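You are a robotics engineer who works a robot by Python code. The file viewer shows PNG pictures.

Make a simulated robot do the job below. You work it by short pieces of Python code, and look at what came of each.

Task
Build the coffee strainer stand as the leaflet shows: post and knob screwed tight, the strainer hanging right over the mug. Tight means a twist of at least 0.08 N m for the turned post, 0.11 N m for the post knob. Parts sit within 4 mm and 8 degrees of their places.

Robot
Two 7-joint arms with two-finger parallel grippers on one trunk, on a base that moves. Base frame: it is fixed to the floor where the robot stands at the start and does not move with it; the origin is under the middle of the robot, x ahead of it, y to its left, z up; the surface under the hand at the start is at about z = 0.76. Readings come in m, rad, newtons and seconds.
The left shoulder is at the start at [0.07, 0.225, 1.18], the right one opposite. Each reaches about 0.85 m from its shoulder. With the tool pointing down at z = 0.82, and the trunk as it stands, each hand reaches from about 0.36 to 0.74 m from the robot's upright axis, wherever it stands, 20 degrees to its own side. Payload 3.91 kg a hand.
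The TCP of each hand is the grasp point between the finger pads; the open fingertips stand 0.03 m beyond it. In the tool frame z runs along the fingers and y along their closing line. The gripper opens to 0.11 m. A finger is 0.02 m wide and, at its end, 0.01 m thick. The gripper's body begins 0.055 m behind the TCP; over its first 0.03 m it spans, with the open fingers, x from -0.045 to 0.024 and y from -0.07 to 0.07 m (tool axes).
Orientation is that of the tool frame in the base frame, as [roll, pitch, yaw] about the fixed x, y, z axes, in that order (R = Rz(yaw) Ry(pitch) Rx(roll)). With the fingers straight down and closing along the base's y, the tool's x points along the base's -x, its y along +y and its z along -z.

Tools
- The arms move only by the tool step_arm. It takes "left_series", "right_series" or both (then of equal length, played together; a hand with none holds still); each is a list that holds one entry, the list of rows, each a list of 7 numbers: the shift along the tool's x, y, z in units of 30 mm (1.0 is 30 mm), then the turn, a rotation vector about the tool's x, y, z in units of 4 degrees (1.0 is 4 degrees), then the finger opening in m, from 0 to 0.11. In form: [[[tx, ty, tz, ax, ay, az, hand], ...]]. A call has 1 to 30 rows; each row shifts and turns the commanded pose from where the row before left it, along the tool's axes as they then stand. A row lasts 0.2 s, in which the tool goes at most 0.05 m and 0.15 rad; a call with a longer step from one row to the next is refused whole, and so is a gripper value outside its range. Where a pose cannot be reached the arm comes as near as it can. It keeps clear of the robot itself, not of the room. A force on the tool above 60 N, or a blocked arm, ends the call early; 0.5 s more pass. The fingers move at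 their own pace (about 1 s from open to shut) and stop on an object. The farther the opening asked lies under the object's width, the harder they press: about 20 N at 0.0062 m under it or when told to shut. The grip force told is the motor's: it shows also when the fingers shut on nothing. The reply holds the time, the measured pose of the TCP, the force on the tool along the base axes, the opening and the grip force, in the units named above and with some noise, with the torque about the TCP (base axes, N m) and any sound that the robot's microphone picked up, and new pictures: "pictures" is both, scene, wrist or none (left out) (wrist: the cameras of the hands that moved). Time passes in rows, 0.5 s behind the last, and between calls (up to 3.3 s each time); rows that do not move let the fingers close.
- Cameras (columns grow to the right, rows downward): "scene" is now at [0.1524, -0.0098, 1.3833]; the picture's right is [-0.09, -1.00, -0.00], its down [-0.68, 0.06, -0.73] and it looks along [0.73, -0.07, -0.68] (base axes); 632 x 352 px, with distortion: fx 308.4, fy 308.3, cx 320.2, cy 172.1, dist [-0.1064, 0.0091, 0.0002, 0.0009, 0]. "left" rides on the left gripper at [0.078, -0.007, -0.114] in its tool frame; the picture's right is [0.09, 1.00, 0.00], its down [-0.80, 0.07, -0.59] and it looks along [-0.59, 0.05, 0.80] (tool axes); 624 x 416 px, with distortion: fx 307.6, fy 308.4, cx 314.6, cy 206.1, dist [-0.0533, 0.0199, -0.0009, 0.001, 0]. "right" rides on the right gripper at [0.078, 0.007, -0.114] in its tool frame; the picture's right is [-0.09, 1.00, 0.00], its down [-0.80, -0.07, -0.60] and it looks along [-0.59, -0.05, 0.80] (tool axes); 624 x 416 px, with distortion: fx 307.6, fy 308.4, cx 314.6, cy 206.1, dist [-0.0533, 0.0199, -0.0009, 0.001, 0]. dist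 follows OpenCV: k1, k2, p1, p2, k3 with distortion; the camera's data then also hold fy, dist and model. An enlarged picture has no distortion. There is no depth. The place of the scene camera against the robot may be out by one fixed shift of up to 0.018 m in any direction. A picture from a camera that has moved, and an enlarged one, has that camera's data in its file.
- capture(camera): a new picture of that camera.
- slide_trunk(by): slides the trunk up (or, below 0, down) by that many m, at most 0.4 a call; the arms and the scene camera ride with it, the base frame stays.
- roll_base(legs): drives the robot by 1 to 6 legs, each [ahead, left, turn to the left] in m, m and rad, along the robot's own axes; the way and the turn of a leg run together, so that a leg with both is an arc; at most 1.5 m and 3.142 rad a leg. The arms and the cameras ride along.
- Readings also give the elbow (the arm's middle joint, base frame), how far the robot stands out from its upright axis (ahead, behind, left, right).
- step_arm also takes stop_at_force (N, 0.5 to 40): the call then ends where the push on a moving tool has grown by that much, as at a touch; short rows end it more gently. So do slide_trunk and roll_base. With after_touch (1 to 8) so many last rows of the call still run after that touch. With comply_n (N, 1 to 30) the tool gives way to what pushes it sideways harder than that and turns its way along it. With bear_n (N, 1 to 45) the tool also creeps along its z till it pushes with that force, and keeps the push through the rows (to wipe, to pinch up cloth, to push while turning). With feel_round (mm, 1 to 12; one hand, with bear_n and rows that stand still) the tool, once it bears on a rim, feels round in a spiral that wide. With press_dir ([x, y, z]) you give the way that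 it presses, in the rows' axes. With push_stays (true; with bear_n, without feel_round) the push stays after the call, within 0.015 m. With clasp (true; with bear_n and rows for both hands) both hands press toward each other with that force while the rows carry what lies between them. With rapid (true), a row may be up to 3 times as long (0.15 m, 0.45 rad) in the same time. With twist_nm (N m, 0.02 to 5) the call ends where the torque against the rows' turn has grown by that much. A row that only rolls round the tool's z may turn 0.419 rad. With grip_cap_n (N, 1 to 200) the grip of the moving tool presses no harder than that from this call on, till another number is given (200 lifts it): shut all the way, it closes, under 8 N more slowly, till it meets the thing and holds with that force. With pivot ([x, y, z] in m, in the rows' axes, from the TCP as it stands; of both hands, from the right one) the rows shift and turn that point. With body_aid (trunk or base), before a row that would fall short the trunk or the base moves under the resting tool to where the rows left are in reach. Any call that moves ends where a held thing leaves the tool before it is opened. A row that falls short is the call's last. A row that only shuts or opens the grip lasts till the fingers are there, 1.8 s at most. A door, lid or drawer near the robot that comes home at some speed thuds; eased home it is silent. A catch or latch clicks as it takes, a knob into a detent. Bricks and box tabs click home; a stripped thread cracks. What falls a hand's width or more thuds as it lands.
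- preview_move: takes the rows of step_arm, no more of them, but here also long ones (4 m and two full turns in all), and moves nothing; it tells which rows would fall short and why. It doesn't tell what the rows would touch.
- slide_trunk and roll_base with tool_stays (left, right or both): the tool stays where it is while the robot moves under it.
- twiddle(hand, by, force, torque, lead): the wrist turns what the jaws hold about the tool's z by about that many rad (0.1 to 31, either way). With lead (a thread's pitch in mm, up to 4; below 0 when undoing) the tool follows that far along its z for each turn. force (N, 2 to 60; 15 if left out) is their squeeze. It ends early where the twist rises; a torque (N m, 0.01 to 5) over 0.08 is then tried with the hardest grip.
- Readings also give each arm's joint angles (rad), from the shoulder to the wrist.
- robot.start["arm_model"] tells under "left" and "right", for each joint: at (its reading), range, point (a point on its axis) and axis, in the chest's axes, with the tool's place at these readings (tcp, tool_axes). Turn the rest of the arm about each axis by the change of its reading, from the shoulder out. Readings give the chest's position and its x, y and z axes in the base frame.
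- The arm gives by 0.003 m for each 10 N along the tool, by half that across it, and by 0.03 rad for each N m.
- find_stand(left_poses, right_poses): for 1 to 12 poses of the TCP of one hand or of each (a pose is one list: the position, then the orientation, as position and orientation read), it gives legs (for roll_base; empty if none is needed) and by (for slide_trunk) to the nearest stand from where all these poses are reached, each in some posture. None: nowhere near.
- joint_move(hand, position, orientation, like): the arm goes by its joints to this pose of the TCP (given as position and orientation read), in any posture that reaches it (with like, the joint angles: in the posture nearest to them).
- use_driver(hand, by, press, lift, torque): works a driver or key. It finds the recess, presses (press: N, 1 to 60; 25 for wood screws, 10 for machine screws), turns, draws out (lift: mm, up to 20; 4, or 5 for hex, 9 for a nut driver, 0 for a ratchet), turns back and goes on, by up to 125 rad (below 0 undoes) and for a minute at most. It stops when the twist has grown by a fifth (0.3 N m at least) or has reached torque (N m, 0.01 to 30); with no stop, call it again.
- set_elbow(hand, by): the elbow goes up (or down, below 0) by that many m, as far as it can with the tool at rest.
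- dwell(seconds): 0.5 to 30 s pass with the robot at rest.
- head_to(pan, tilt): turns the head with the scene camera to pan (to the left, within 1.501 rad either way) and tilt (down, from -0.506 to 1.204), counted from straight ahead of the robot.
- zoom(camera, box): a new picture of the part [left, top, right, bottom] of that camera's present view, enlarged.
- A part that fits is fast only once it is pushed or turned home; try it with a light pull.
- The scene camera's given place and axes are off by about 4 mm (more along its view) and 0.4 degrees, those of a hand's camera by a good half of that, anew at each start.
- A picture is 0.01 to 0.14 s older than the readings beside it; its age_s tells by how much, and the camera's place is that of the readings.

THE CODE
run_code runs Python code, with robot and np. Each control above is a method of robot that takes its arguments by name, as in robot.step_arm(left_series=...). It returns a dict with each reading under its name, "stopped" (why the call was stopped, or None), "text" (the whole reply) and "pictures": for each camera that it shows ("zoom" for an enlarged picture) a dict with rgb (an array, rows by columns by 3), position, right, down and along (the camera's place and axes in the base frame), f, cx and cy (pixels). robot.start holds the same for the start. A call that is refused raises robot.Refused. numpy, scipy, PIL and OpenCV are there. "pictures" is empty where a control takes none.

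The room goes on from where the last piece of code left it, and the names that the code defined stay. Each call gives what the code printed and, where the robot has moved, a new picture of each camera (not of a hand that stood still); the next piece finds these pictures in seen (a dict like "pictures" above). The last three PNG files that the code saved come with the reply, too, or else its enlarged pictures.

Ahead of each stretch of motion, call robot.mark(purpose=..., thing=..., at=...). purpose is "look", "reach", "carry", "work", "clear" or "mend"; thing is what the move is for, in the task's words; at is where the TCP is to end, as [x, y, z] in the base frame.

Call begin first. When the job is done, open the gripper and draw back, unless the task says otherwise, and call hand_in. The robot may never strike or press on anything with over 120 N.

Request:
begin()

```text
The code runs in /workdir/runs/start0.
time_s: 0.0
left_position: [0.5141, 0.0911, 1.036]
left_orientation: [3.141, 0.001, 3.141]
left_wrist_force: [0.5, 0.1, 0.1]
left_ft_torque: [0.0, 0.02, 0.0]
left_width: 0.11
left_grasp_force: 0.0
left_joint angles: [2.077, 0.37, -1.897, 1.531, -1.461, 0.471, 2.681]
left_elbow: [0.3209, 0.3159, 1.3143]
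right_position: [0.4379, -0.2557, 1.0962]
right_orientation: [3.14, -0.002, -3.142]
right_wrist_force: [-0.5, -0.5, -0.1]
right_ft_torque: [0.0, 0.01, -0.03]
right_width: 0.1101
right_grasp_force: 0.1
right_joint angles: [-0.323, 2.522, 0.529, 1.974, -1.127, 0.791, 2.585]
right_elbow: [0.1658, -0.3893, 1.4113]
trunk travel left (down, up): [-0.675, 0.265]
robot x, y, heading: [0.0018, -0.0009, -0.001]
stands out: [0.564, 0.265, 0.389, 0.47]
chest position: [0.0042, -0.0019, 1.1797]
chest axes: [[1.0, 0.0, -0.0041], [0.0, 1.0, 0.0007], [0.0041, -0.0007, 1.0]]
head pan, tilt: [-0.091, 0.747]
at 0 s; pictures: scene, right, left
```

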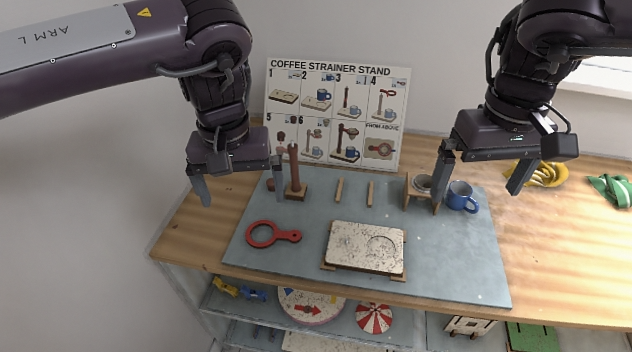

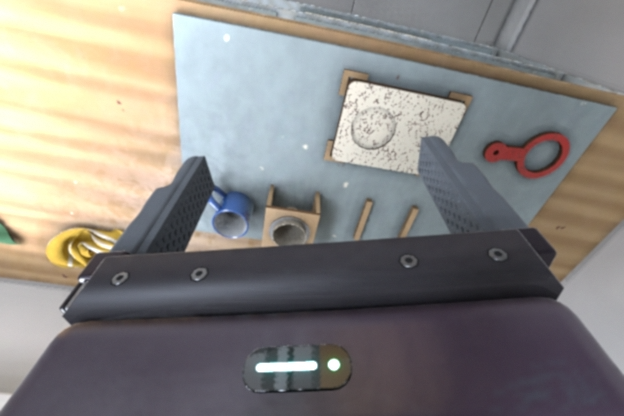

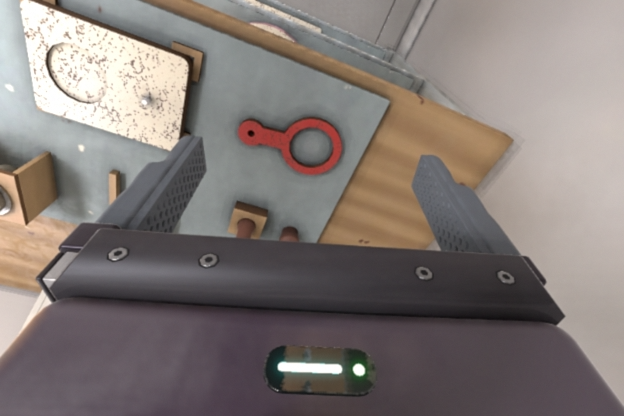

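```python
from PIL import Image
import cv2
print(robot.start.keys())
print({k:v for k,v in robot.start['pictures']['scene'].items() if k!='rgb'})
def sv(r,name):
    p=r['pictures']['zoom'] if 'pictures' in r else r
    Image.fromarray(p['rgb']).save(name)
    return p
z1=sv(robot.zoom(camera='scene',box=[258,50,420,175]),'a.png')
z2=sv(robot.zoom(camera='scene',box=[262,66,340,120]),'b.png')
z3=sv(robot.zoom(camera='scene',box=[330,68,412,124]),'c.png')
print({k:v for k,v in z1.items() if k!='rgb'}, z1['rgb'].shape)
print(robot.start['arm_model'])
```

```text
dict_keys(['stopped', 'text', 'time_s', 'left_position', 'left_orientation', 'left_wrist_force', 'left_ft_torque', 'left_width', 'left_grasp_force', 'left_joint angles', 'left_elbow', 'right_position', 'right_orientation', 'right_wrist_force', 'right_ft_torque', 'right_width', 'right_grasp_force', 'right_joint angles', 'right_elbow', 'trunk travel left (down, up)', 'robot x, y, heading', 'stands out', 'chest position', 'chest axes', 'head pan, tilt', 'pictures', 'arm_model'])
{'position': array([ 0.1524, -0.0098,  1.3833]), 'right': array([-9.150e-02, -9.958e-01, -3.000e-04]), 'down': array([-0.6798,  0.0627, -0.7308]), 'along': array([ 0.7277, -0.0666, -0.6826]), 'f': 308.4, 'cx': 320.2, 'cy': 172.1, 'fy': 308.3, 'dist': array([-0.1064,  0.0091,  0.0002,  0.0009,  0.    ]), 'model': 'radial', 'age_s': 0.026}
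{'position': array([ 0.1524, -0.0098,  1.3833]), 'right': array([-9.150e-02, -9.958e-01, -3.000e-04]), 'down': array([-0.6798,  0.0627, -0.7308]), 'along': array([ 0.7277, -0.0666, -0.6826]), 'f': 841.2, 'cx': 262.8, 'cy': 342.9, 'age_s': 0.026} (351, 632, 3)
{'left': {'at': [2.07694, 0.36949, -1.89682, 1.5303, -1.46136, 0.47089, 2.6803], 'range': [[-1.15192, 2.96706], [-0.40143, 2.56563], [-2.56563, 2.56563], [0.03491, 2.51327], [-1.46608, 1.46608], [-2.00713, 2.00713], [-3.00197, 3.00197]], 'point': [[0.0652, 0.1558, 0.0004], [0.0652, 0.2258, 0.0003], [0.1384, 0.2583, 0.0413], [0.3184, 0.3165, 0.1346], [0.4733, 0.0771, 0.1172], [0.5042, 0.0922, 0.0506], [0.5046, 0.0921, -0.0044]], 'axis': [[0.0, -1.0, 0.0007], [-0.4883, 0.0006, 0.8727], [-0.8138, -0.3614, -0.4551], [0.3617, 0.298, -0.8834], [-0.7947, -0.3969, -0.4593], [-0.4451, 0.8955, -0.0038], [-0.0073, 0.0006, 1.0]], 'slides': [False, False, False, False, False, False, False], 'tcp': [0.5056, 0.0921, -0.1394], 'tool_axes': [[-1.0, 0.0, -0.0073], [0.0, 1.0, -0.0006], [0.0073, -0.0006, -1.0]]}, 'right': {'at': [-0.32236, 2.52235, 0.52849, 1.97449, -1.12713, 0.78976, 2.58483], 'range': [[-1.15192, 2.96706], [-0.40143, 2.56563], [-2.56563, 2.56563], [0.03491, 2.51327], [-1.46608, 1.46608], [-2.00713, 2.00713], [-3.00197, 3.00197]], 'point': [[0.0652, -0.1542, 0.0006], [0.0652, -0.2242, 0.0006], [0.0881, -0.2764, 0.0703], [0.1599, -0.39, 0.2329], [0.3822, -0.2249, 0.1625], [0.4278, -0.2531, 0.1101], [0.4282, -0.2531, 0.0551]], 'axis': [[0.0, -1.0, 0.0007], [-0.9498, 0.0002, 0.3129], [0.2548, -0.5799, 0.7738], [-0.322, 0.7037, 0.6334], [0.5925, -0.372, 0.7146], [0.5287, 0.8488, 0.0036], [0.0072, -0.0003, -1.0]], 'slides': [False, False, False, False, False, False, False], 'tcp': [0.4291, -0.2531, -0.0799], 'tool_axes': [[-1.0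, 0.0002, -0.0072], [0.0002, 1.0, -0.0003], [0.0072, -0.0003, -1.0]]}}
at 0 s; pictures: a.png, b.png, c.png
```

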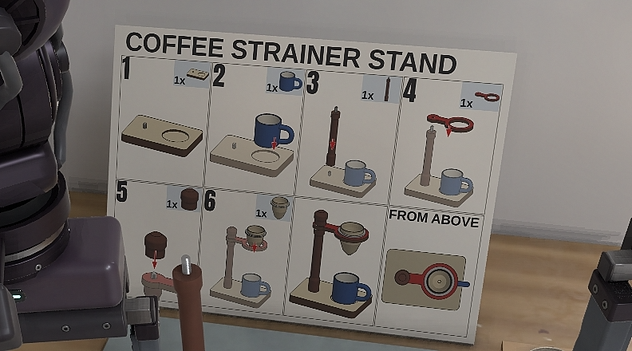

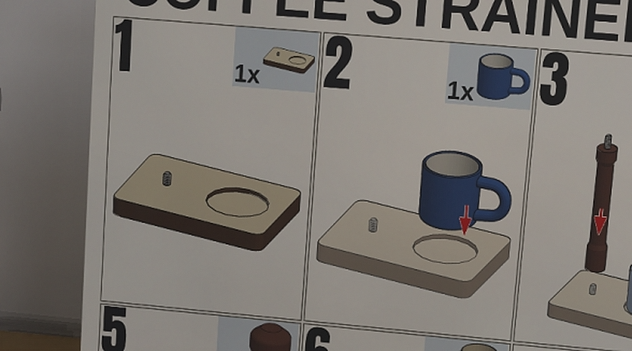

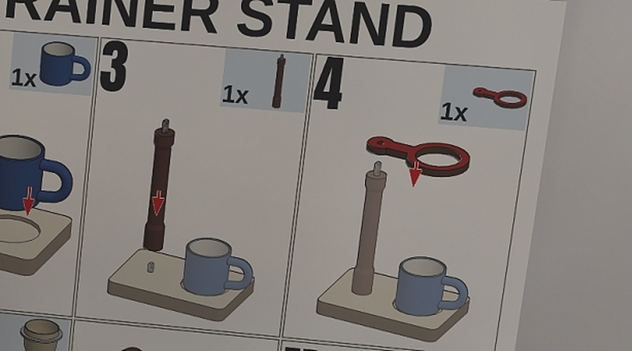

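```python
z1=sv(robot.zoom(camera='scene',box=[258,112,338,166]),'a.png')
z2=sv(robot.zoom(camera='scene',box=[326,116,406,170]),'b.png')
z3=sv(robot.zoom(camera='scene',box=[230,130,510,310]),'c.png')
```

```text
at 0 s; pictures: a.png, b.png, c.png
```

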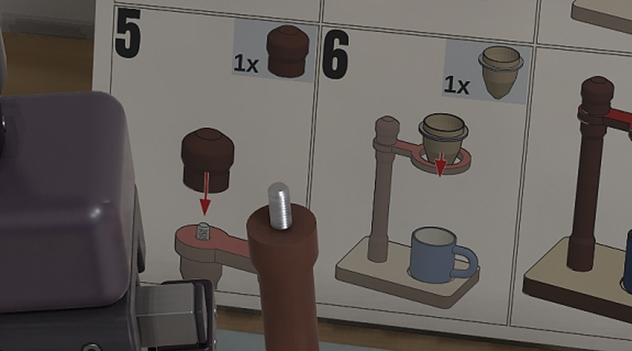

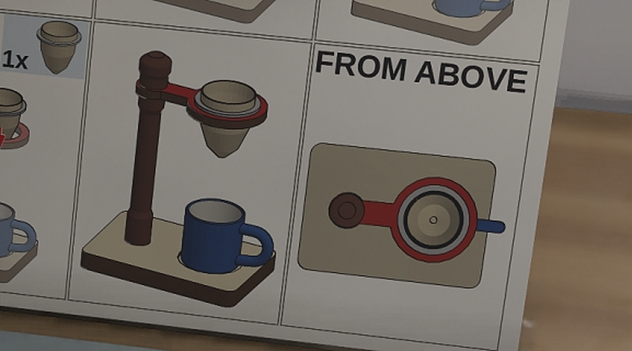

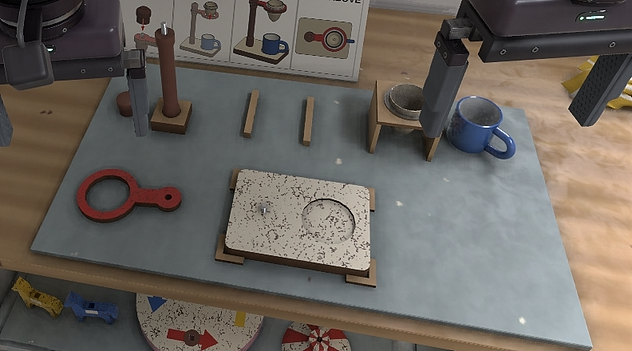

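```python
zp=sv(robot.zoom(camera='scene',box=[240,138,350,208]),'a.png')
zb=sv(robot.zoom(camera='scene',box=[310,212,420,288]),'b.png')
zm=sv(robot.zoom(camera='scene',box=[395,163,495,223]),'c.png')
for z in (zp,zb,zm): print({k:v for k,v in z.items() if k in('f','cx','cy')}, z['rgb'].shape)
```

```text
{'f': 1531.2, 'cx': 442.9, 'cy': 170.9} (351, 632, 3)
{'f': 1370.3, 'cx': 111.5, 'cy': -177.7} (351, 632, 3)
{'f': 1737.7, 'cx': -407.4, 'cy': 53.0} (351, 632, 3)
at 0 s; pictures: a.png, b.png, c.png
```

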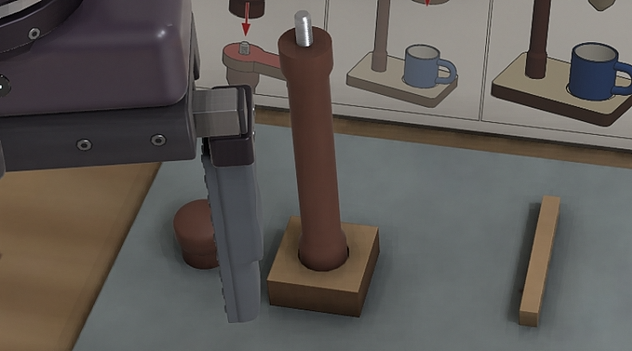

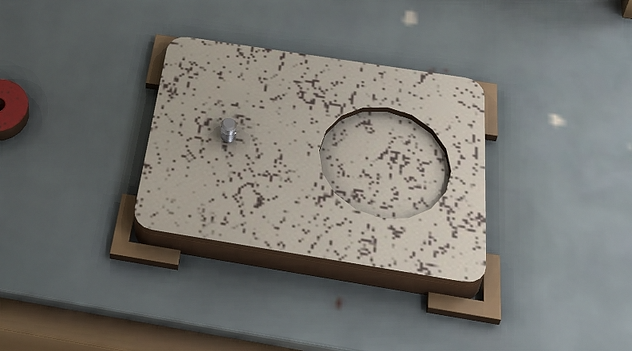

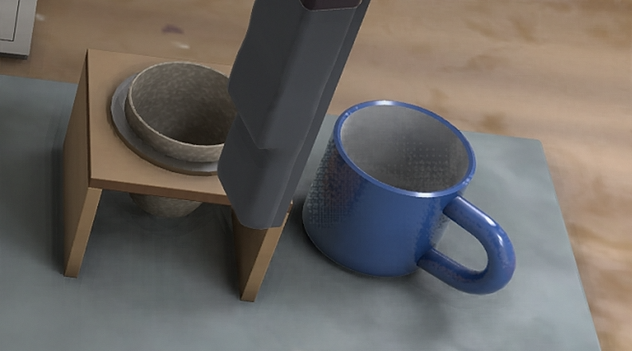

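```python
L1=sv(robot.zoom(camera='left',box=[10,0,220,160]),'a.png')
L2=sv(robot.zoom(camera='left',box=[200,100,380,250]),'b.png')
R1=sv(robot.zoom(camera='right',box=[320,60,490,180]),'c.png')
for z in (L1,L2,R1): print({k:v for k,v in z.items() if k!='rgb'}, z['rgb'].shape)
```

```text
{'position': array([0.438 , 0.0831, 1.1494]), 'right': array([-0.0873,  0.9962,  0.0013]), 'down': array([0.8012, 0.0695, 0.5944]), 'along': array([ 0.592 ,  0.0529, -0.8042]), 'f': 764.4, 'cx': 823.8, 'cy': 528.6, 'age_s': 0.042} (414, 624, 3)
{'position': array([0.438 , 0.0831, 1.1494]), 'right': array([-0.0873,  0.9962,  0.0013]), 'down': array([0.8012, 0.0695, 0.5944]), 'along': array([ 0.592 ,  0.0529, -0.8042]), 'f': 840.9, 'cx': 380.7, 'cy': 292.8, 'age_s': 0.042} (414, 624, 3)
{'position': array([ 0.3612, -0.2467,  1.2103]), 'right': array([8.710e-02, 9.962e-01, 5.000e-04]), 'down': array([ 0.8024, -0.0705,  0.5925]), 'along': array([ 0.5903, -0.0513, -0.8055]), 'f': 1036.8, 'cx': 0.9, 'cy': 501.6, 'age_s': 0.021} (414, 624, 3)
at 0 s; pictures: a.png, b.png, c.png
```

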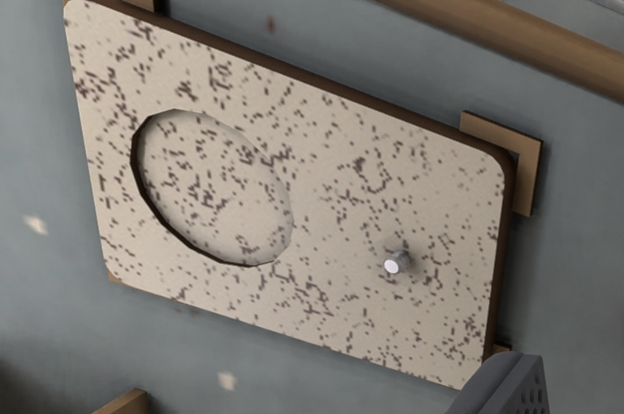

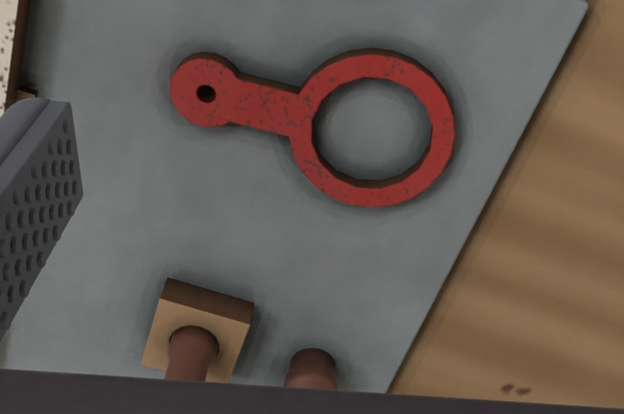

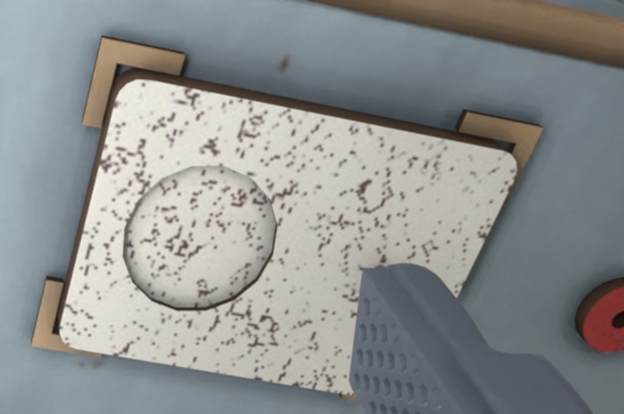

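```python
R2=sv(robot.zoom(camera='right',box=[195,165,335,255]),'a.png')
R3=sv(robot.zoom(camera='right',box=[470,115,590,195]),'b.png')
zr=sv(robot.zoom(camera='scene',box=[232,208,322,262]),'c.png')
for z in (R2,R3,zr): print({k:v for k,v in z.items() if k in('f','cx','cy')}, z['rgb'].shape)
```

```text
{'f': 1359.0, 'cx': 533.8, 'cy': 189.1} (414, 624, 3)
{'f': 1517.1, 'cx': -775.2, 'cy': 464.6} (414, 624, 3)
{'f': 1945.6, 'cx': 593.6, 'cy': -227.0} (351, 632, 3)
at 0 s; pictures: a.png, b.png, c.png
```

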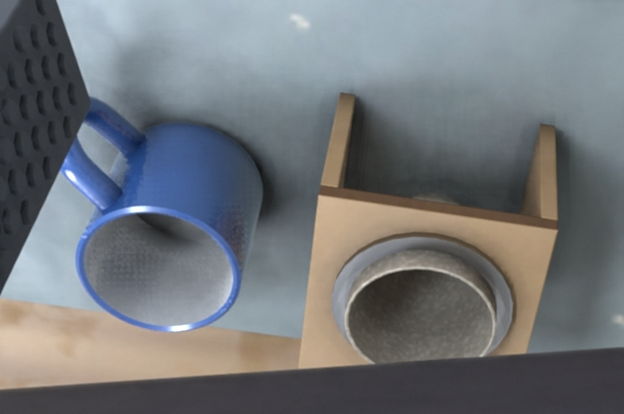

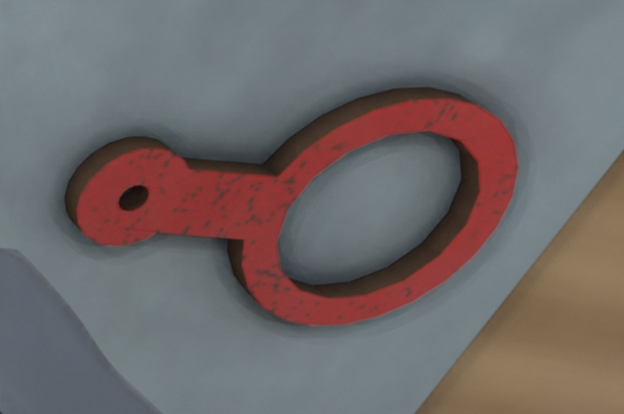

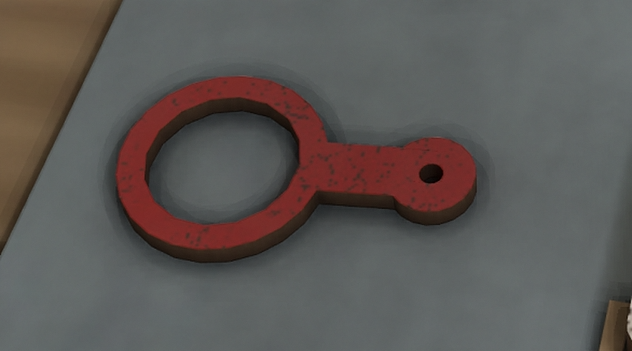

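```python
np.set_printoptions(precision=4,suppress=True)
from scipy.spatial.transform import Rotation as Rot
def ray(p,u,v):
    if 'dist' in p and p.get('dist') is not None:
        K=np.array([[p['f'],0,p['cx']],[0,p.get('fy',p['f']),p['cy']],[0,0,1]])
        x,y=cv2.undistortPoints(np.array([[[u,v]]],float),K,np.array(p['dist'],float))[0,0]
    else:
        x=(u-p['cx'])/p['f'];y=(v-p['cy'])/p['f']
    d=np.array(p['along'])+x*np.array(p['right'])+y*np.array(p['down'])
    return np.array(p['position'],float),d/np.linalg.norm(d)
def onz(p,u,v,z):
    o,d=ray(p,u,v);return o+d*(z-o[2])/d[2]
def tri(*obs):
    A=np.zeros((3,3));b=np.zeros(3);rs=[ray(*o) for o in obs]
    for o,d in rs:
        M=np.eye(3)-np.outer(d,d);A+=M;b+=M@o
    X=np.linalg.solve(A,b)
    return X,np.array([np.linalg.norm(np.cross(X-o,d)) for o,d in rs])
def proj(p,X):
    X=np.array(X,float);d=X-np.array(p['position'])
    x=d@np.array(p['right'])/(d@np.array(p['along']));y=d@np.array(p['down'])/(d@np.array(p['along']))
    if p.get('dist') is not None:
        k1,k2,p1,p2,k3=p['dist'];r2=x*x+y*y;g=1+k1*r2+k2*r2*r2+k3*r2**3
        x,y=x*g+2*p1*x*y+p2*(r2+2*x*x),y*g+p1*(r2+2*y*y)+2*p2*x*y
    return np.array([p['cx']+p['f']*x,p['cy']+p.get('fy',p['f'])*y])
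print('arm hole',tri((L2,206,93.5),(R3,133.5,198)),tri((L2,206,93.5),(R3,133.5,198),(zr,431,173.5)))
print('stud top',tri((L1,391.5,266.5),(zb,228,124)))
print('corner blk near-left',tri((L1,543,140),(R1,543,126)),tri((L1,543,140),(R1,543,126),(zb,111,254)))
print('blk in',tri((L1,462,111),(R1,464,110)),tri((L1,462,111),(R1,464,110),(zb,179,263)))
print('brown spot',tri((L1,271,24),(R1,284,63)),tri((L1,271,24),(R1,284,63),(zb,339,303)))
print('white',tri((L1,35,224),(R2,299,21)),tri((L1,35,224),(zb,557,120)),tri((L1,227,381),(zb,410,18)),tri((L1,227,381),(R2,620,321)))
for P,uv in ((L1,(271,24)),(R1,(284,63)),(zb,(339,303))): print(onz(P,*uv,0.762))
print('stand leg',tri((zm,71,277),(R2,547,126)),tri((zm,247,301),(R2,347,94)))
print('stand top corner',tri((zm,89,179),(R2,557,229)))
```

```text
arm hole (array([0.6   , 0.017 , 0.7809]), array([0.0017, 0.0017])) (array([0.5981, 0.0155, 0.7748]), array([0.0059, 0.0046, 0.0095]))
stud top (array([ 0.571 , -0.1127,  0.7717]), array([0.0051, 0.0051]))
corner blk near-left (array([ 0.5103, -0.0348,  0.7737]), array([0.0013, 0.0013])) (array([ 0.508 , -0.0371,  0.7671]), array([0.0048, 0.0055, 0.0089]))
blk in (array([ 0.5014, -0.0684,  0.7735]), array([0.0017, 0.0017])) (array([ 0.4993, -0.0706,  0.7672]), array([0.0049, 0.0048, 0.008 ]))
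brown spot (array([ 0.4768, -0.1424,  0.7702]), array([0.0012, 0.0012])) (array([ 0.4742, -0.1455,  0.763 ]), array([0.0046, 0.0057, 0.0086]))
white (array([ 0.6153, -0.3644,  0.6994]), array([0.0205, 0.0205])) (array([ 0.573 , -0.2974,  0.7486]), array([0.0051, 0.0051])) (array([ 0.6533, -0.2352,  0.7465]), array([0.0058, 0.0058])) (array([ 0.6743, -0.231 ,  0.8017]), array([0.0429, 0.0429]))
[ 0.4788 -0.1477  0.762 ]
[ 0.4778 -0.1403  0.762 ]
[ 0.466  -0.1487  0.762 ]
stand leg (array([ 0.6397, -0.2683,  0.7788]), array([0.0073, 0.0073])) (array([ 0.6204, -0.3424,  0.7768]), array([0.0073, 0.0073]))
stand top corner (array([ 0.6396, -0.2647,  0.8433]), array([0.0065, 0.0065]))
at 0 s; pictures: none, as the robot has not moved
```

```python
def projN(p,X):
    X=np.array(X,float);d=X-np.array(p['position'])
    w=d@np.array(p['along']);x=d@np.array(p['right'])/w;y=d@np.array(p['down'])/w
    if p.get('dist') is not None:
        k1,k2,p1,p2,k3=p['dist'];r2=x*x+y*y;g=1+k1*r2+k2*r2*r2+k3*r2**3
        x,y=x*g+2*p1*x*y+p2*(r2+2*x*x),y*g+p1*(r2+2*y*y)+2*p2*x*y
    return np.stack([p['cx']+p['f']*x,p['cy']+p.get('fy',p['f'])*y],-1)
def ortho(p,c,z,half,res):
    n=int(2*half/res);i,j=np.mgrid[0:n,0:n]
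    X=np.stack([c[0]+half-i*res,c[1]+half-j*res,np.full(i.shape,z)],-1)
    uv=projN(p,X).astype(np.float32)
    return cv2.remap(p['rgb'],uv[...,0],uv[...,1],cv2.INTER_CUBIC),X
ims=[ortho(p,(0.56,-0.155),z,0.13,0.0005)[0] for p,z in ((L1,0.79),(R1,0.79),(zb,0.78))]
Image.fromarray(np.hstack(ims)).save('a.png')
def match(pa,pb,c,za,zb_,half,res,win=24,search=40,step=24,thr=0.6):
    A,XA=ortho(pa,c,za,half,res);B,XB=ortho(pb,c,zb_,half,res)
    def hp(I):
        g=cv2.cvtColor(I,cv2.COLOR_RGB2GRAY).astype(np.float32);return cv2.GaussianBlur(g,(0,0),1.2)-cv2.GaussianBlur(g,(0,0),8)
    a,b=hp(A),hp(B);out=[]
    n=a.shape[0]
    for i in range(win+search,n-win-search,step):
        for j in range(win+search,n-win-search,step):
            T=a[i-win:i+win+1,j-win:j+win+1]
            if A[i-win:i+win+1,j-win:j+win+1].mean(-1).mean()<110 or T.std()<5: continue
            r=cv2.matchTemplate(b[i-win-search:i+win+search+1,j-win-search:j+win+search+1],T,cv2.TM_CCOEFF_NORMED)
            k,l=np.unravel_index(r.argmax(),r.shape)
            if r[k,l]<thr or min(k,l)==0 or max(k,l)==2*search: continue
            dk=0.5*(r[k-1,l]-r[k+1,l])/(r[k-1,l]-2*r[k,l]+r[k+1,l]);dl=0.5*(r[k,l-1]-r[k,l+1])/(r[k,l-1]-2*r[k,l]+r[k,l+1])
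            Xb=XB[i,j]-np.array([k+dk-search,l+dl-search,0])*res
            out.append((projN(pa,XA[i,j]),projN(pb,Xb),r[k,l],XA[i,j],Xb))
    return out
mLR=match(L1,R1,(0.56,-0.155),0.79,0.79,0.15,0.0005)
mLS=match(L1,zb,(0.56,-0.155),0.79,0.78,0.15,0.0005)
print(len(mLR),len(mLS))
for m in mLR: print(m[3],m[4]-m[3],round(float(m[2]),2),tri((L1,*m[0]),(R1,*m[1])))
for m in mLS[::3]: print(m[3],m[4]-m[3],round(float(m[2]),2))
```

```text
6 (array([ 0.5333, -0.2058,  0.7885]), array([0.0011, 0.0011]))
[ 0.534 -0.217  0.79 ] [-0.0021 -0.0004  0.    ] 0.82 (array([ 0.5333, -0.2175,  0.789 ]), array([0.0009, 0.0009]))
[ 0.534 -0.229  0.79 ] [-0.0022 -0.0001  0.    ] 0.93 (array([ 0.5332, -0.2293,  0.7892]), array([0.001, 0.001]))
[ 0.534 -0.241  0.79 ] [ 0.003  -0.0015  0.    ] 0.86 (array([ 0.5357, -0.2423,  0.7894]), array([0.0015, 0.0015]))
[ 0.522 -0.061  0.79 ] [-0.003  -0.0007  0.    ] 0.94 (array([ 0.5209, -0.0612,  0.7887]), array([0.0013, 0.0013]))
[ 0.522 -0.073  0.79 ] [-0.0031 -0.0004  0.    ] 0.99 (array([ 0.5208, -0.0731,  0.789 ]), array([0.0014, 0.0014]))
[ 0.522 -0.085  0.79 ] [-0.003  -0.0005  0.    ] 1.0 (array([ 0.5209, -0.0851,  0.7889]), array([0.0014, 0.0014]))
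[ 0.522 -0.097  0.79 ] [-0.0029 -0.0004  0.    ] 0.99 (array([ 0.5209, -0.0971,  0.7889]), array([0.0013, 0.0013]))
[ 0.522 -0.109  0.79 ] [-0.0028 -0.0004  0.    ] 0.99 (array([ 0.5209, -0.1091,  0.789 ]), array([0.0013, 0.0013]))
[ 0.522 -0.121  0.79 ] [-0.0028 -0.0004  0.    ] 0.98 (array([ 0.5209, -0.1212,  0.789 ]), array([0.0013, 0.0013]))
[ 0.522 -0.133  0.79 ] [-0.0027 -0.0004  0.    ] 0.98 (array([ 0.521 , -0.1332,  0.789 ]), array([0.0012, 0.0012]))
[ 0.522 -0.145  0.79 ] [-0.0027 -0.0003  0.    ] 0.75 (array([ 0.521 , -0.1452,  0.789 ]), array([0.0012, 0.0012]))
[ 0.522 -0.169  0.79 ] [-0.003  -0.0038  0.    ] 0.88 (array([ 0.522 , -0.172 ,  0.7851]), array([0.0011, 0.0011]))
[ 0.522 -0.181  0.79 ] [-0.0025 -0.0036  0.    ] 0.71 (array([ 0.5221, -0.184 ,  0.7854]), array([0.0009, 0.0009]))
[ 0.522 -0.193  0.79 ] [-0.0024 -0.001   0.    ] 0.63 (array([ 0.5213, -0.1939,  0.7882]), array([0.001, 0.001]))
[ 0.522 -0.205  0.79 ] [-0.0025 -0.0007  0.    ] 0.78 (array([ 0.5212, -0.2057,  0.7885]), array([0.0011, 0.0011]))
[ 0.522 -0.217  0.79 ] [-0.0022 -0.0005  0.    ] 0.83 (array([ 0.5213, -0.2176,  0.7888]), array([0.001, 0.001]))
[ 0.522 -0.229  0.79 ] [-0.0018 -0.0003  0.    ] 0.96 (array([ 0.5214, -0.2294,  0.7891]), array([0.0008, 0.0008]))
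[ 0.51  -0.085  0.79 ] [-0.0029 -0.0006  0.    ] 0.96 (array([ 0.5089, -0.0852,  0.7888]), array([0.0013, 0.0013]))
[ 0.51  -0.097  0.79 ] [-0.0029 -0.0006  0.    ] 0.98 (array([ 0.5089, -0.0973,  0.7887]), array([0.0013, 0.0013]))
[ 0.51  -0.109  0.79 ] [-0.0028 -0.0006  0.    ] 0.98 (array([ 0.509 , -0.1093,  0.7887]), array([0.0013, 0.0013]))
[ 0.51  -0.121  0.79 ] [-0.0028 -0.0006  0.    ] 0.98 (array([ 0.509 , -0.1213,  0.7888]), array([0.0012, 0.0012]))
[ 0.51  -0.133  0.79 ] [-0.0027 -0.0005  0.    ] 0.99 (array([ 0.509 , -0.1333,  0.7888]), array([0.0012, 0.0012]))
[ 0.51  -0.145  0.79 ] [-0.0026 -0.0005  0.    ] 0.91 (array([ 0.509 , -0.1453,  0.7888]), array([0.0012, 0.0012]))
[ 0.51  -0.157  0.79 ] [-0.0026 -0.0004  0.    ] 0.76 (array([ 0.509 , -0.1573,  0.7889]), array([0.0012, 0.0012]))
[ 0.51  -0.169  0.79 ] [-0.0025 -0.0006  0.    ] 0.73 (array([ 0.5091, -0.1695,  0.7887]), array([0.0011, 0.0011]))
[ 0.51  -0.181  0.79 ] [-0.0024 -0.0007  0.    ] 0.66 (array([ 0.5092, -0.1816,  0.7886]), array([0.0011, 0.0011]))
[ 0.51  -0.193  0.79 ] [-0.0023 -0.0004  0.    ] 0.74 (array([ 0.5092, -0.1934,  0.7889]), array([0.001, 0.001]))
[ 0.51  -0.205  0.79 ] [-0.0022 -0.0005  0.    ] 0.83 (array([ 0.5092, -0.2055,  0.7888]), array([0.001, 0.001]))
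[ 0.51  -0.217  0.79 ] [-0.0021 -0.0004  0.    ] 0.91 (array([ 0.5092, -0.2175,  0.7889]), array([0.001, 0.001]))
[ 0.51  -0.229  0.79 ] [-0.002  -0.0004  0.    ] 0.91 (array([ 0.5093, -0.2295,  0.789 ]), array([0.0009, 0.0009]))
[ 0.498 -0.121  0.79 ] [-0.0026 -0.0004  0.    ] 0.97 (array([ 0.497 , -0.1212,  0.7889]), array([0.0012, 0.0012]))
[ 0.498 -0.133  0.79 ] [-0.0026 -0.0005  0.    ] 0.98 (array([ 0.497 , -0.1334,  0.7888]), array([0.0012, 0.0012]))
[ 0.498 -0.145  0.79 ] [-0.0025 -0.0006  0.    ] 0.99 (array([ 0.4971, -0.1454,  0.7888]), array([0.0011, 0.0011]))
[ 0.498 -0.157  0.79 ] [-0.0025 -0.0006  0.    ] 1.0 (array([ 0.4971, -0.1574,  0.7888]), array([0.0011, 0.0011]))
[ 0.498 -0.169  0.79 ] [-0.0024 -0.0006  0.    ] 0.99 (array([ 0.4971, -0.1695,  0.7888]), array([0.0011, 0.0011]))
[ 0.498 -0.181  0.79 ] [-0.0024 -0.0005  0.    ] 0.98 (array([ 0.4971, -0.1815,  0.7888]), array([0.0011, 0.0011]))
[ 0.498 -0.193  0.79 ] [-0.0023 -0.0005  0.    ] 0.97 (array([ 0.4972, -0.1935,  0.7888]), array([0.001, 0.001]))
[ 0.498 -0.205  0.79 ] [-0.0022 -0.0005  0.    ] 0.92 (array([ 0.4972, -0.2056,  0.7888]), array([0.001, 0.001]))
[ 0.498 -0.217  0.79 ] [-0.0022 -0.0005  0.    ] 0.9 (array([ 0.4972, -0.2176,  0.7888]), array([0.001, 0.001]))
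[ 0.486 -0.157  0.79 ] [-0.0024 -0.0007  0.    ] 0.95 (array([ 0.4851, -0.1575,  0.7887]), array([0.0011, 0.0011]))
[ 0.486 -0.169  0.79 ] [-0.0023 -0.0007  0.    ] 0.93 (array([ 0.4851, -0.1696,  0.7886]), array([0.001, 0.001]))
[ 0.486 -0.181  0.79 ] [-0.0022 -0.0006  0.    ] 0.92 (array([ 0.4851, -0.1815,  0.7888]), array([0.001, 0.001]))
[ 0.486 -0.193  0.79 ] [-0.0022 -0.0006  0.    ] 0.93 (array([ 0.4852, -0.1936,  0.7888]), array([0.001, 0.001]))
[ 0.486 -0.205  0.79 ] [-0.0022 -0.0007  0.    ] 0.77 (array([ 0.4852, -0.2057,  0.7886]), array([0.001, 0.001]))
[ 0.642 -0.205  0.79 ] [-0.0192  0.0126 -0.01  ] 0.61
[ 0.63  -0.193  0.79 ] [-0.0144 -0.0148 -0.01  ] 0.98
[ 0.618 -0.085  0.79 ] [-0.0106 -0.0049 -0.01  ] 0.68
[ 0.618 -0.121  0.79 ] [-0.0108 -0.0056 -0.01  ] 0.95
[ 0.618 -0.157  0.79 ] [-0.0106 -0.0059 -0.01  ] 0.97
[ 0.606 -0.085  0.79 ] [-0.011  -0.0052 -0.01  ] 0.95
[ 0.606 -0.121  0.79 ] [-0.0108 -0.0056 -0.01  ] 0.95
[ 0.606 -0.157  0.79 ] [-0.0106 -0.006  -0.01  ] 0.96
[ 0.606 -0.193  0.79 ] [-0.0105 -0.0065 -0.01  ] 0.98
[ 0.594 -0.085  0.79 ] [-0.011  -0.0052 -0.01  ] 0.96
[ 0.594 -0.121  0.79 ] [-0.0109 -0.0057 -0.01  ] 0.97
[ 0.594 -0.157  0.79 ] [-0.0107 -0.0061 -0.01  ] 0.96
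[ 0.594 -0.193  0.79 ] [-0.0105 -0.0066 -0.01  ] 0.97
[ 0.594 -0.229  0.79 ] [-0.0104 -0.0072 -0.01  ] 0.97
[ 0.582 -0.085  0.79 ] [-0.0111 -0.0053 -0.01  ] 0.97
[ 0.582 -0.121  0.79 ] [-0.011  -0.0057 -0.01  ] 0.92
[ 0.582 -0.157  0.79 ] [-0.0109 -0.0062 -0.01  ] 0.93
[ 0.582 -0.193  0.79 ] [-0.0108 -0.0069 -0.01  ] 0.97
[ 0.582 -0.229  0.79 ] [-0.0106 -0.0073 -0.01  ] 0.97
[ 0.57  -0.085  0.79 ] [-0.0112 -0.0054 -0.01  ] 0.96
[ 0.57  -0.145  0.79 ] [-0.0108 -0.0061 -0.01  ] 0.89
[ 0.57  -0.181  0.79 ] [-0.011  -0.0071 -0.01  ] 0.91
[ 0.57  -0.217  0.79 ] [-0.0106 -0.0071 -0.01  ] 0.98
[ 0.57  -0.253  0.79 ] [-0.016  -0.0172 -0.01  ] 0.9
[ 0.558 -0.121  0.79 ] [-0.0112 -0.0059 -0.01  ] 0.77
[ 0.558 -0.157  0.79 ] [-0.0111 -0.0061 -0.01  ] 0.63
[ 0.558 -0.193  0.79 ] [-0.0121 -0.0084 -0.01  ] 0.97
[ 0.558 -0.229  0.79 ] [-0.0106 -0.0074 -0.01  ] 0.84
[ 0.546 -0.061  0.79 ] [-0.0117 -0.0052 -0.01  ] 0.97
[ 0.546 -0.097  0.79 ] [-0.0113 -0.0056 -0.01  ] 0.97
[ 0.546 -0.133  0.79 ] [-0.0112 -0.006  -0.01  ] 0.96
[ 0.546 -0.169  0.79 ] [-0.0124 -0.0083 -0.01  ] 0.97
[ 0.546 -0.205  0.79 ] [-0.0112 -0.0076 -0.01  ] 0.91
[ 0.534 -0.061  0.79 ] [-0.0118 -0.0051 -0.01  ] 0.98
[ 0.534 -0.109  0.79 ] [-0.0114 -0.0057 -0.01  ] 0.97
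[ 0.534 -0.145  0.79 ] [-0.0114 -0.0065 -0.01  ] 0.68
[ 0.534 -0.181  0.79 ] [-0.0125 -0.0085 -0.01  ] 0.98
[ 0.534 -0.217  0.79 ] [-0.0109 -0.0074 -0.01  ] 0.95
[ 0.522 -0.061  0.79 ] [-0.0116 -0.0051 -0.01  ] 0.95
[ 0.522 -0.097  0.79 ] [-0.0116 -0.0056 -0.01  ] 0.98
[ 0.522 -0.133  0.79 ] [-0.0114 -0.0061 -0.01  ] 0.98
[ 0.522 -0.169  0.79 ] [-0.0126 -0.0083 -0.01  ] 0.85
[ 0.522 -0.205  0.79 ] [-0.0113 -0.0075 -0.01  ] 0.85
[ 0.51  -0.085  0.79 ] [-0.0116 -0.0054 -0.01  ] 0.94
[ 0.51  -0.121  0.79 ] [-0.0116 -0.006  -0.01  ] 0.98
[ 0.51  -0.157  0.79 ] [-0.0116 -0.0066 -0.01  ] 0.78
[ 0.51  -0.193  0.79 ] [-0.0112 -0.0075 -0.01  ] 0.75
[ 0.51  -0.229  0.79 ] [-0.0111 -0.0074 -0.01  ] 0.93
[ 0.498 -0.145  0.79 ] [-0.0116 -0.0063 -0.01  ] 0.98
[ 0.498 -0.181  0.79 ] [-0.0114 -0.0069 -0.01  ] 0.97
[ 0.498 -0.217  0.79 ] [-0.0113 -0.0074 -0.01  ] 0.97
[ 0.486 -0.181  0.79 ] [-0.0115 -0.007  -0.01  ] 0.96
[ 0.486 -0.217  0.79 ] [-0.0112 -0.0075 -0.01  ] 0.61
at 0 s; pictures: a.png
```

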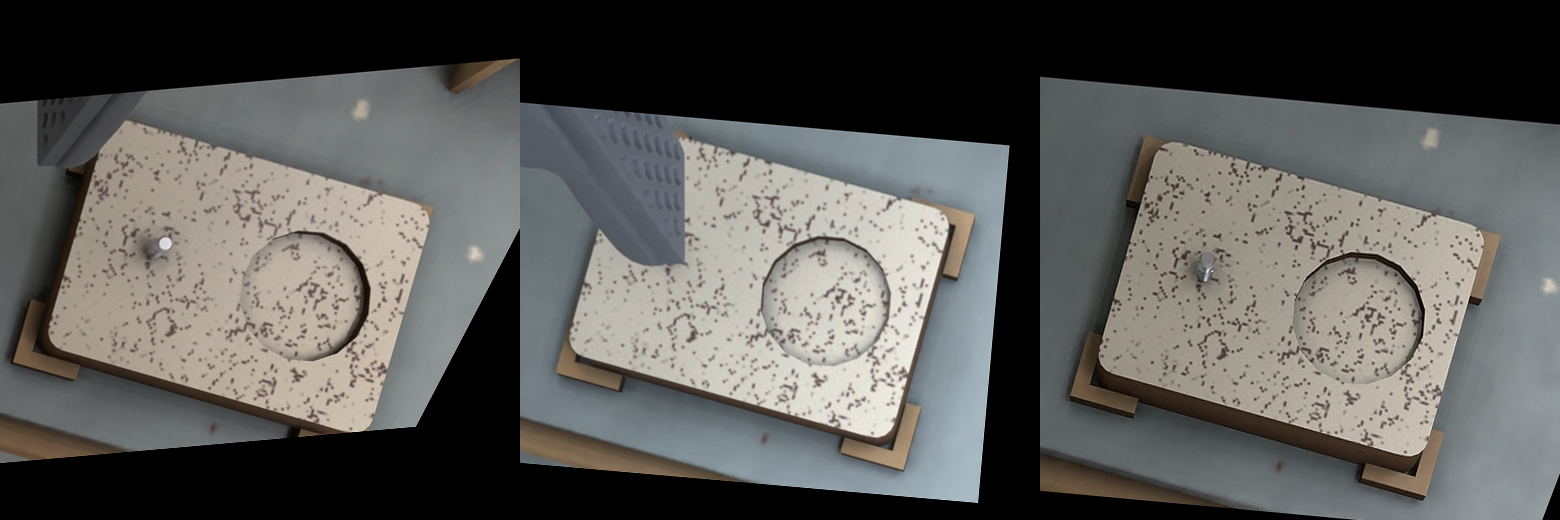

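```python
from scipy.optimize import least_squares
for p in (L1,L2): p['cam']='left'
for p in (R1,R2,R3): p['cam']='right'
for p in (zb,zp,zm,zr,z3): p['cam']='scene'
CAL={c:np.zeros(6) for c in('left','right','scene')}
def cor(p,cal=None):
    c=(cal or CAL)[p['cam']]
    M=np.array([p['right'],p['down'],p['along']],float).T
    U,_,Vt=np.linalg.svd(M);M=U@Vt
    q=dict(p);q['position']=np.array(p['position'])+M@c[:3]
    M2=M@Rot.from_rotvec(c[3:]).as_matrix()
    q['right'],q['down'],q['along']=M2.T
    return q
def onzN(p,uv,z):
    uv=np.array(uv,float);x=(uv[:,0]-p['cx'])/p['f'];y=(uv[:,1]-p['cy'])/p['f']
    d=np.array(p['along'])+x[:,None]*np.array(p['right'])+y[:,None]*np.array(p['down'])
    o=np.array(p['position']);return o+d*((z-o[2])/d[:,2])[:,None]
def good(ms):
    D=np.array([m[4]-m[3] for m in ms]);P=np.array([m[3] for m in ms]);k=np.array([m[2]>0.88 for m in ms])
    k&=np.linalg.norm(D-np.median(D[k],0),axis=1)<0.0025
    A=np.c_[P[:,:2],np.ones(len(P))]
    for t in (0.001,0.0005,0.0003):
        W=np.linalg.lstsq(A[k],D[k],rcond=None)[0];k&=np.linalg.norm(A@W-D,axis=1)<t
    return np.array([m[0] for m,g in zip(ms,k) if g]),np.array([m[1] for m,g in zip(ms,k) if g])
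PAIRS=[(L1,R1,*good(mLR)),(L1,zb,*good(mLS))]
print([len(p[2]) for p in PAIRS])
EXTRA=[]
def BA():
    global CAL,ZP
    def unpack(x): return {'left':x[0:6],'right':x[6:12],'scene':x[12:18]},x[18]
    def res(x):
        cal,zp_=unpack(x);r=[]
        for c in('left','right'): r+=[cal[c][:3]/np.array([.0015,.0015,.002]),cal[c][3:]/0.003]
        r+=[cal['scene'][:3]/0.01,cal['scene'][3:]/0.005]
        for a,b,ua,ub in PAIRS:
            e=(onzN(cor(a,cal),ua,zp_)-onzN(cor(b,cal),ub,zp_))[:,:2]
            m=e.mean(0)
            r+=[m/0.0004,(e-m).ravel()/0.0001/np.sqrt(max(1,len(e)/12))]
        for f in EXTRA: r.append(f(cal,zp_))
        return np.concatenate(r)
    x0=np.r_[CAL['left'],CAL['right'],CAL['scene'],0.789]
    s=least_squares(res,x0,x_scale=0.001)
    CAL,ZP=unpack(s.x);sd=np.sqrt(np.diag(np.linalg.inv(s.jac.T@s.jac)))
    print('cost',s.cost,'ZP',ZP,sd[18]);[print(c,CAL[c]*1000,sd[6*i:6*i+6]*1000) for i,c in enumerate(('left','right','scene'))]
BA()
def Z(cam,box,name=None):
    p=robot.zoom(camera=cam,box=[int(b) for b in box])['pictures']['zoom'];p['cam']=cam
    if name: Image.fromarray(p['rgb']).save(name)
    return p
FL1=Z('left',[150,120,240,180]);FL2=Z('left',[390,138,480,198])
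FR1=Z('right',[150,138,240,198]);FR2=Z('right',[390,120,480,180])
Image.fromarray(np.hstack([FL1['rgb'],FL2['rgb']])).save('a.png');Image.fromarray(np.hstack([FR1['rgb'],FR2['rgb']])).save('b.png')
```

```text
[75, 103]
cost 13.87126906195672 ZP 0.7891024326374855 0.0031188332938658003
left [ 0.0926 -0.842   0.0019  3.4689  0.5919 -2.5481] [1.4505 1.2323 1.5054 1.381  1.691  1.6958]
right [-0.0205  0.6126 -0.2034 -0.0495 -1.8812  3.1154] [1.4737 1.2274 1.4559 1.8647 2.2022 1.76  ]
scene [-2.1142 -9.2772  6.9335  3.1269 -4.3548  2.3208] [1.7215 1.6909 2.4972 1.8802 2.2248 1.5888]
at 0 s; pictures: a.png, b.png
```

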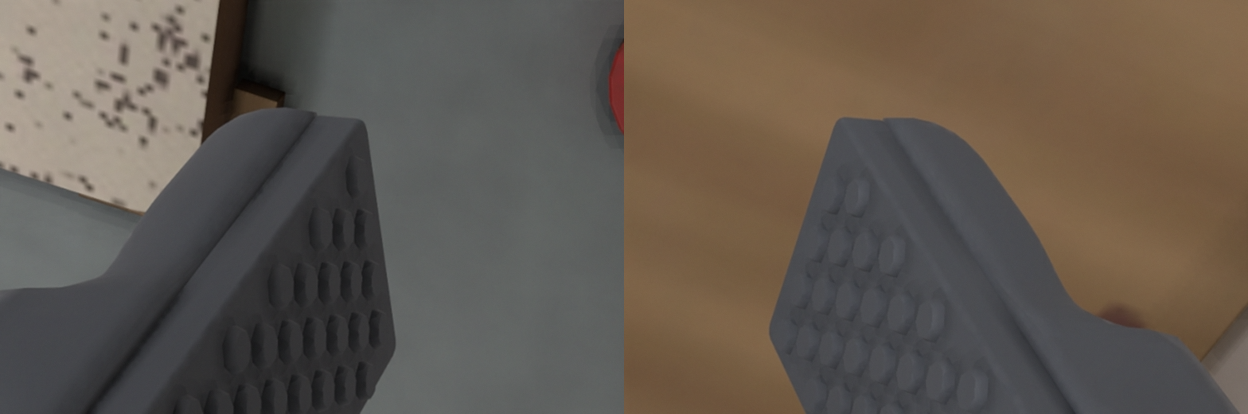

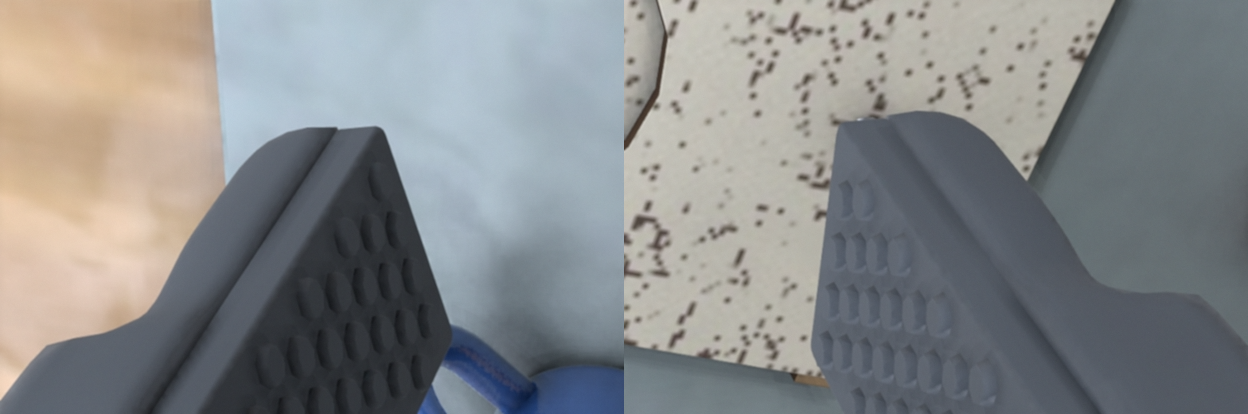

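```python
def pose(r,h): return np.array(r[h+'_position'],float),Rot.from_euler('xyz',r[h+'_orientation']).as_matrix()
S0=robot.start
FT={'left':[(FL1,(364,118),(.01,-.055,.03)),(FL1,(396,345),(-.01,-.055,.03)),(FL2,(214,116),(.01,.055,.03)),(FL2,(145,331),(-.01,.055,.03))],
    'right':[(FR1,(382,125),(.01,-.055,.03)),(FR1,(451,340),(-.01,-.055,.03)),(FR2,(214,121),(.01,.055,.03)),(FR2,(188,345),(-.01,.055,.03))]}
for h in FT:
    P,R=pose(S0,h)
    for p,uv,X in FT[h]:
        for q in (p,cor(p)):
            o,d=ray(q,*uv);o=R.T@(o-P);d=R.T@d
            print(h,X,'at y:',o+d*(X[1]-o[1])/d[1],'at z:',o+d*(X[2]-o[2])/d[2])
    print(R.T@(p['position']-P),R.T@p['right'],R.T@p['down'],R.T@p['along'])
```

```text
left (0.01, -0.055, 0.03) at y: [ 0.0133 -0.055   0.0201] at z: [ 0.0086 -0.0585  0.03  ]
left (0.01, -0.055, 0.03) at y: [ 0.0143 -0.055   0.0207] at z: [ 0.01   -0.0583  0.03  ]
left (-0.01, -0.055, 0.03) at y: [-0.0047 -0.055   0.0202] at z: [-0.0106 -0.0585  0.03  ]
left (-0.01, -0.055, 0.03) at y: [-0.0037 -0.055   0.021 ] at z: [-0.0091 -0.0582  0.03  ]
left (0.01, 0.055, 0.03) at y: [0.007  0.055  0.0333] at z: [0.0085 0.0536 0.03  ]
left (0.01, 0.055, 0.03) at y: [0.0083 0.055  0.0341] at z: [0.0102 0.0532 0.03  ]
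left (-0.01, 0.055, 0.03) at y: [-0.0128  0.055   0.0331] at z: [-0.0109  0.0537  0.03  ]
left (-0.01, 0.055, 0.03) at y: [-0.0114  0.055   0.0339] at z: [-0.0091  0.0533  0.03  ]
[ 0.076  -0.008  -0.1135] [ 0.0879  0.9961 -0.0008] [-0.8018  0.0703 -0.5936] [-0.5912  0.0528  0.8048]
right (0.01, -0.055, 0.03) at y: [ 0.0082 -0.055   0.0308] at z: [ 0.0085 -0.0547  0.03  ]
right (0.01, -0.055, 0.03) at y: [ 0.0083 -0.055   0.0297] at z: [ 0.0081 -0.0551  0.03  ]
right (-0.01, -0.055, 0.03) at y: [-0.0114 -0.055   0.0302] at z: [-0.0112 -0.0549  0.03  ]
right (-0.01, -0.055, 0.03) at y: [-0.0111 -0.055   0.029 ] at z: [-0.0117 -0.0554  0.03  ]
right (0.01, 0.055, 0.03) at y: [0.0117 0.055  0.0246] at z: [0.0092 0.0568 0.03  ]
right (0.01, 0.055, 0.03) at y: [0.0108 0.055  0.0248] at z: [0.0084 0.0567 0.03  ]
right (-0.01, 0.055, 0.03) at y: [-0.0062  0.055   0.024 ] at z: [-0.0098  0.057   0.03  ]
right (-0.01, 0.055, 0.03) at y: [-0.0073  0.055   0.0244] at z: [-0.0107  0.0569  0.03  ]
[ 0.0769  0.0092 -0.1139] [-0.0867  0.9962  0.0009] [-0.8012 -0.0692 -0.5942] [-0.5919 -0.0523  0.8042]
at 0 s; pictures: none, as the robot has not moved
```

```python
for i in range(4):
    r=robot.capture(camera='left');print(r['text'][:600]);p=r['pictures']['left'];print(p['position'],p['along'])
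print(r.keys())
print(S0['left_position'],S0['left_orientation'],S0['pictures']['left']['position'])
```

```text
taken
[0.438  0.0831 1.1494] [ 0.592   0.0529 -0.8042]
taken
[0.438  0.0831 1.1494] [ 0.592   0.0529 -0.8042]
taken
[0.438  0.0831 1.1494] [ 0.592   0.0529 -0.8042]
taken
[0.438  0.0831 1.1494] [ 0.592   0.0529 -0.8042]
dict_keys(['stopped', 'text', 'taken', 'pictures'])
[0.5141, 0.0911, 1.036] [3.141, 0.001, 3.141] [0.438  0.0831 1.1494]
at 0 s; pictures: none, as the robot has not moved
```

```python
def ftres(cal,zp_):
    out=[]
    for h in FT:
        P,R=pose(S0,h);E=[]
        for p,uv,X in FT[h]:
            o,d=ray(cor(p,cal),*uv);o=R.T@(o-P);d=R.T@d
            E.append(o+d*(X[2]-o[2])/d[2]-np.array(X))
        E=np.array(E)
        out+=[E[:,0].mean()/0.0006,E[:,1].mean()/0.0005,((E[2,1]+E[3,1]-E[0,1]-E[1,1])/2-0.0007)/0.001]
    return np.array(out)
EXTRA=[ftres];BA();print(ftres(CAL,ZP))
c=cor
def T(*obs): return tri(*[(cor(o[0]),o[1],o[2]) for o in obs])
print('arm hole',T((L2,206,93.5),(R3,133.5,198),(zr,431,173.5)))
print('stud top',T((L1,391.5,266.5),(zb,228,124)))
print('brown spot',T((L1,271,24),(R1,284,63),(zb,339,303)))
print('white',T((L1,35,224),(zb,557,120)),T((L1,227,381),(zb,410,18)))
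print('stand top corner',T((zm,89,179),(R2,557,229)))
print('holder corners',T((zp,267,281),(L2,254,321)),T((zp,363,293),(L2,161,298)))
zpt=Z('scene',[270,135,320,170],'a.png');zpb=Z('scene',[260,170,320,205],'b.png');zmg=Z('scene',[436,175,488,220],'c.png')
```

```text
cost 16.403588556057187 ZP 0.7844973539176592 0.0015421194083612094
left [ 2.1452 -0.5861  1.2345  3.7141  1.1578 -1.5019] [0.5235 0.5199 0.9267 1.3221 1.5931 1.3714]
right [-0.856  -0.6186  0.3074 -1.2709 -1.7143  3.9539] [0.5858 0.5722 0.9065 1.5877 2.0711 1.4698]
scene [-2.8638 -8.3576  4.6685  3.4796 -4.9468  3.2196] [1.4577 1.4177 1.2291 1.84   2.1268 1.332 ]
[ 0.4016 -0.4683  0.1226 -0.5351  0.1666  0.5585]
arm hole (array([0.602 , 0.0182, 0.7757]), array([0.0002, 0.0002, 0.0004]))
stud top (array([ 0.5648, -0.1008,  0.7955]), array([0.0004, 0.0004]))
brown spot (array([ 0.4774, -0.1424,  0.7663]), array([0.0002, 0.0002, 0.0004]))
white (array([ 0.5701, -0.2815,  0.7663]), array([0., 0.])) (array([ 0.6468, -0.2206,  0.7657]), array([0.0002, 0.0002]))
stand top corner (array([ 0.6572, -0.2659,  0.8309]), array([0., 0.]))
holder corners (array([0.7361, 0.0403, 0.7772]), array([0.0012, 0.0012])) (array([ 0.7276, -0.0115,  0.7723]), array([0.0006, 0.0006]))
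at 0 s; pictures: a.png, b.png, c.png
```

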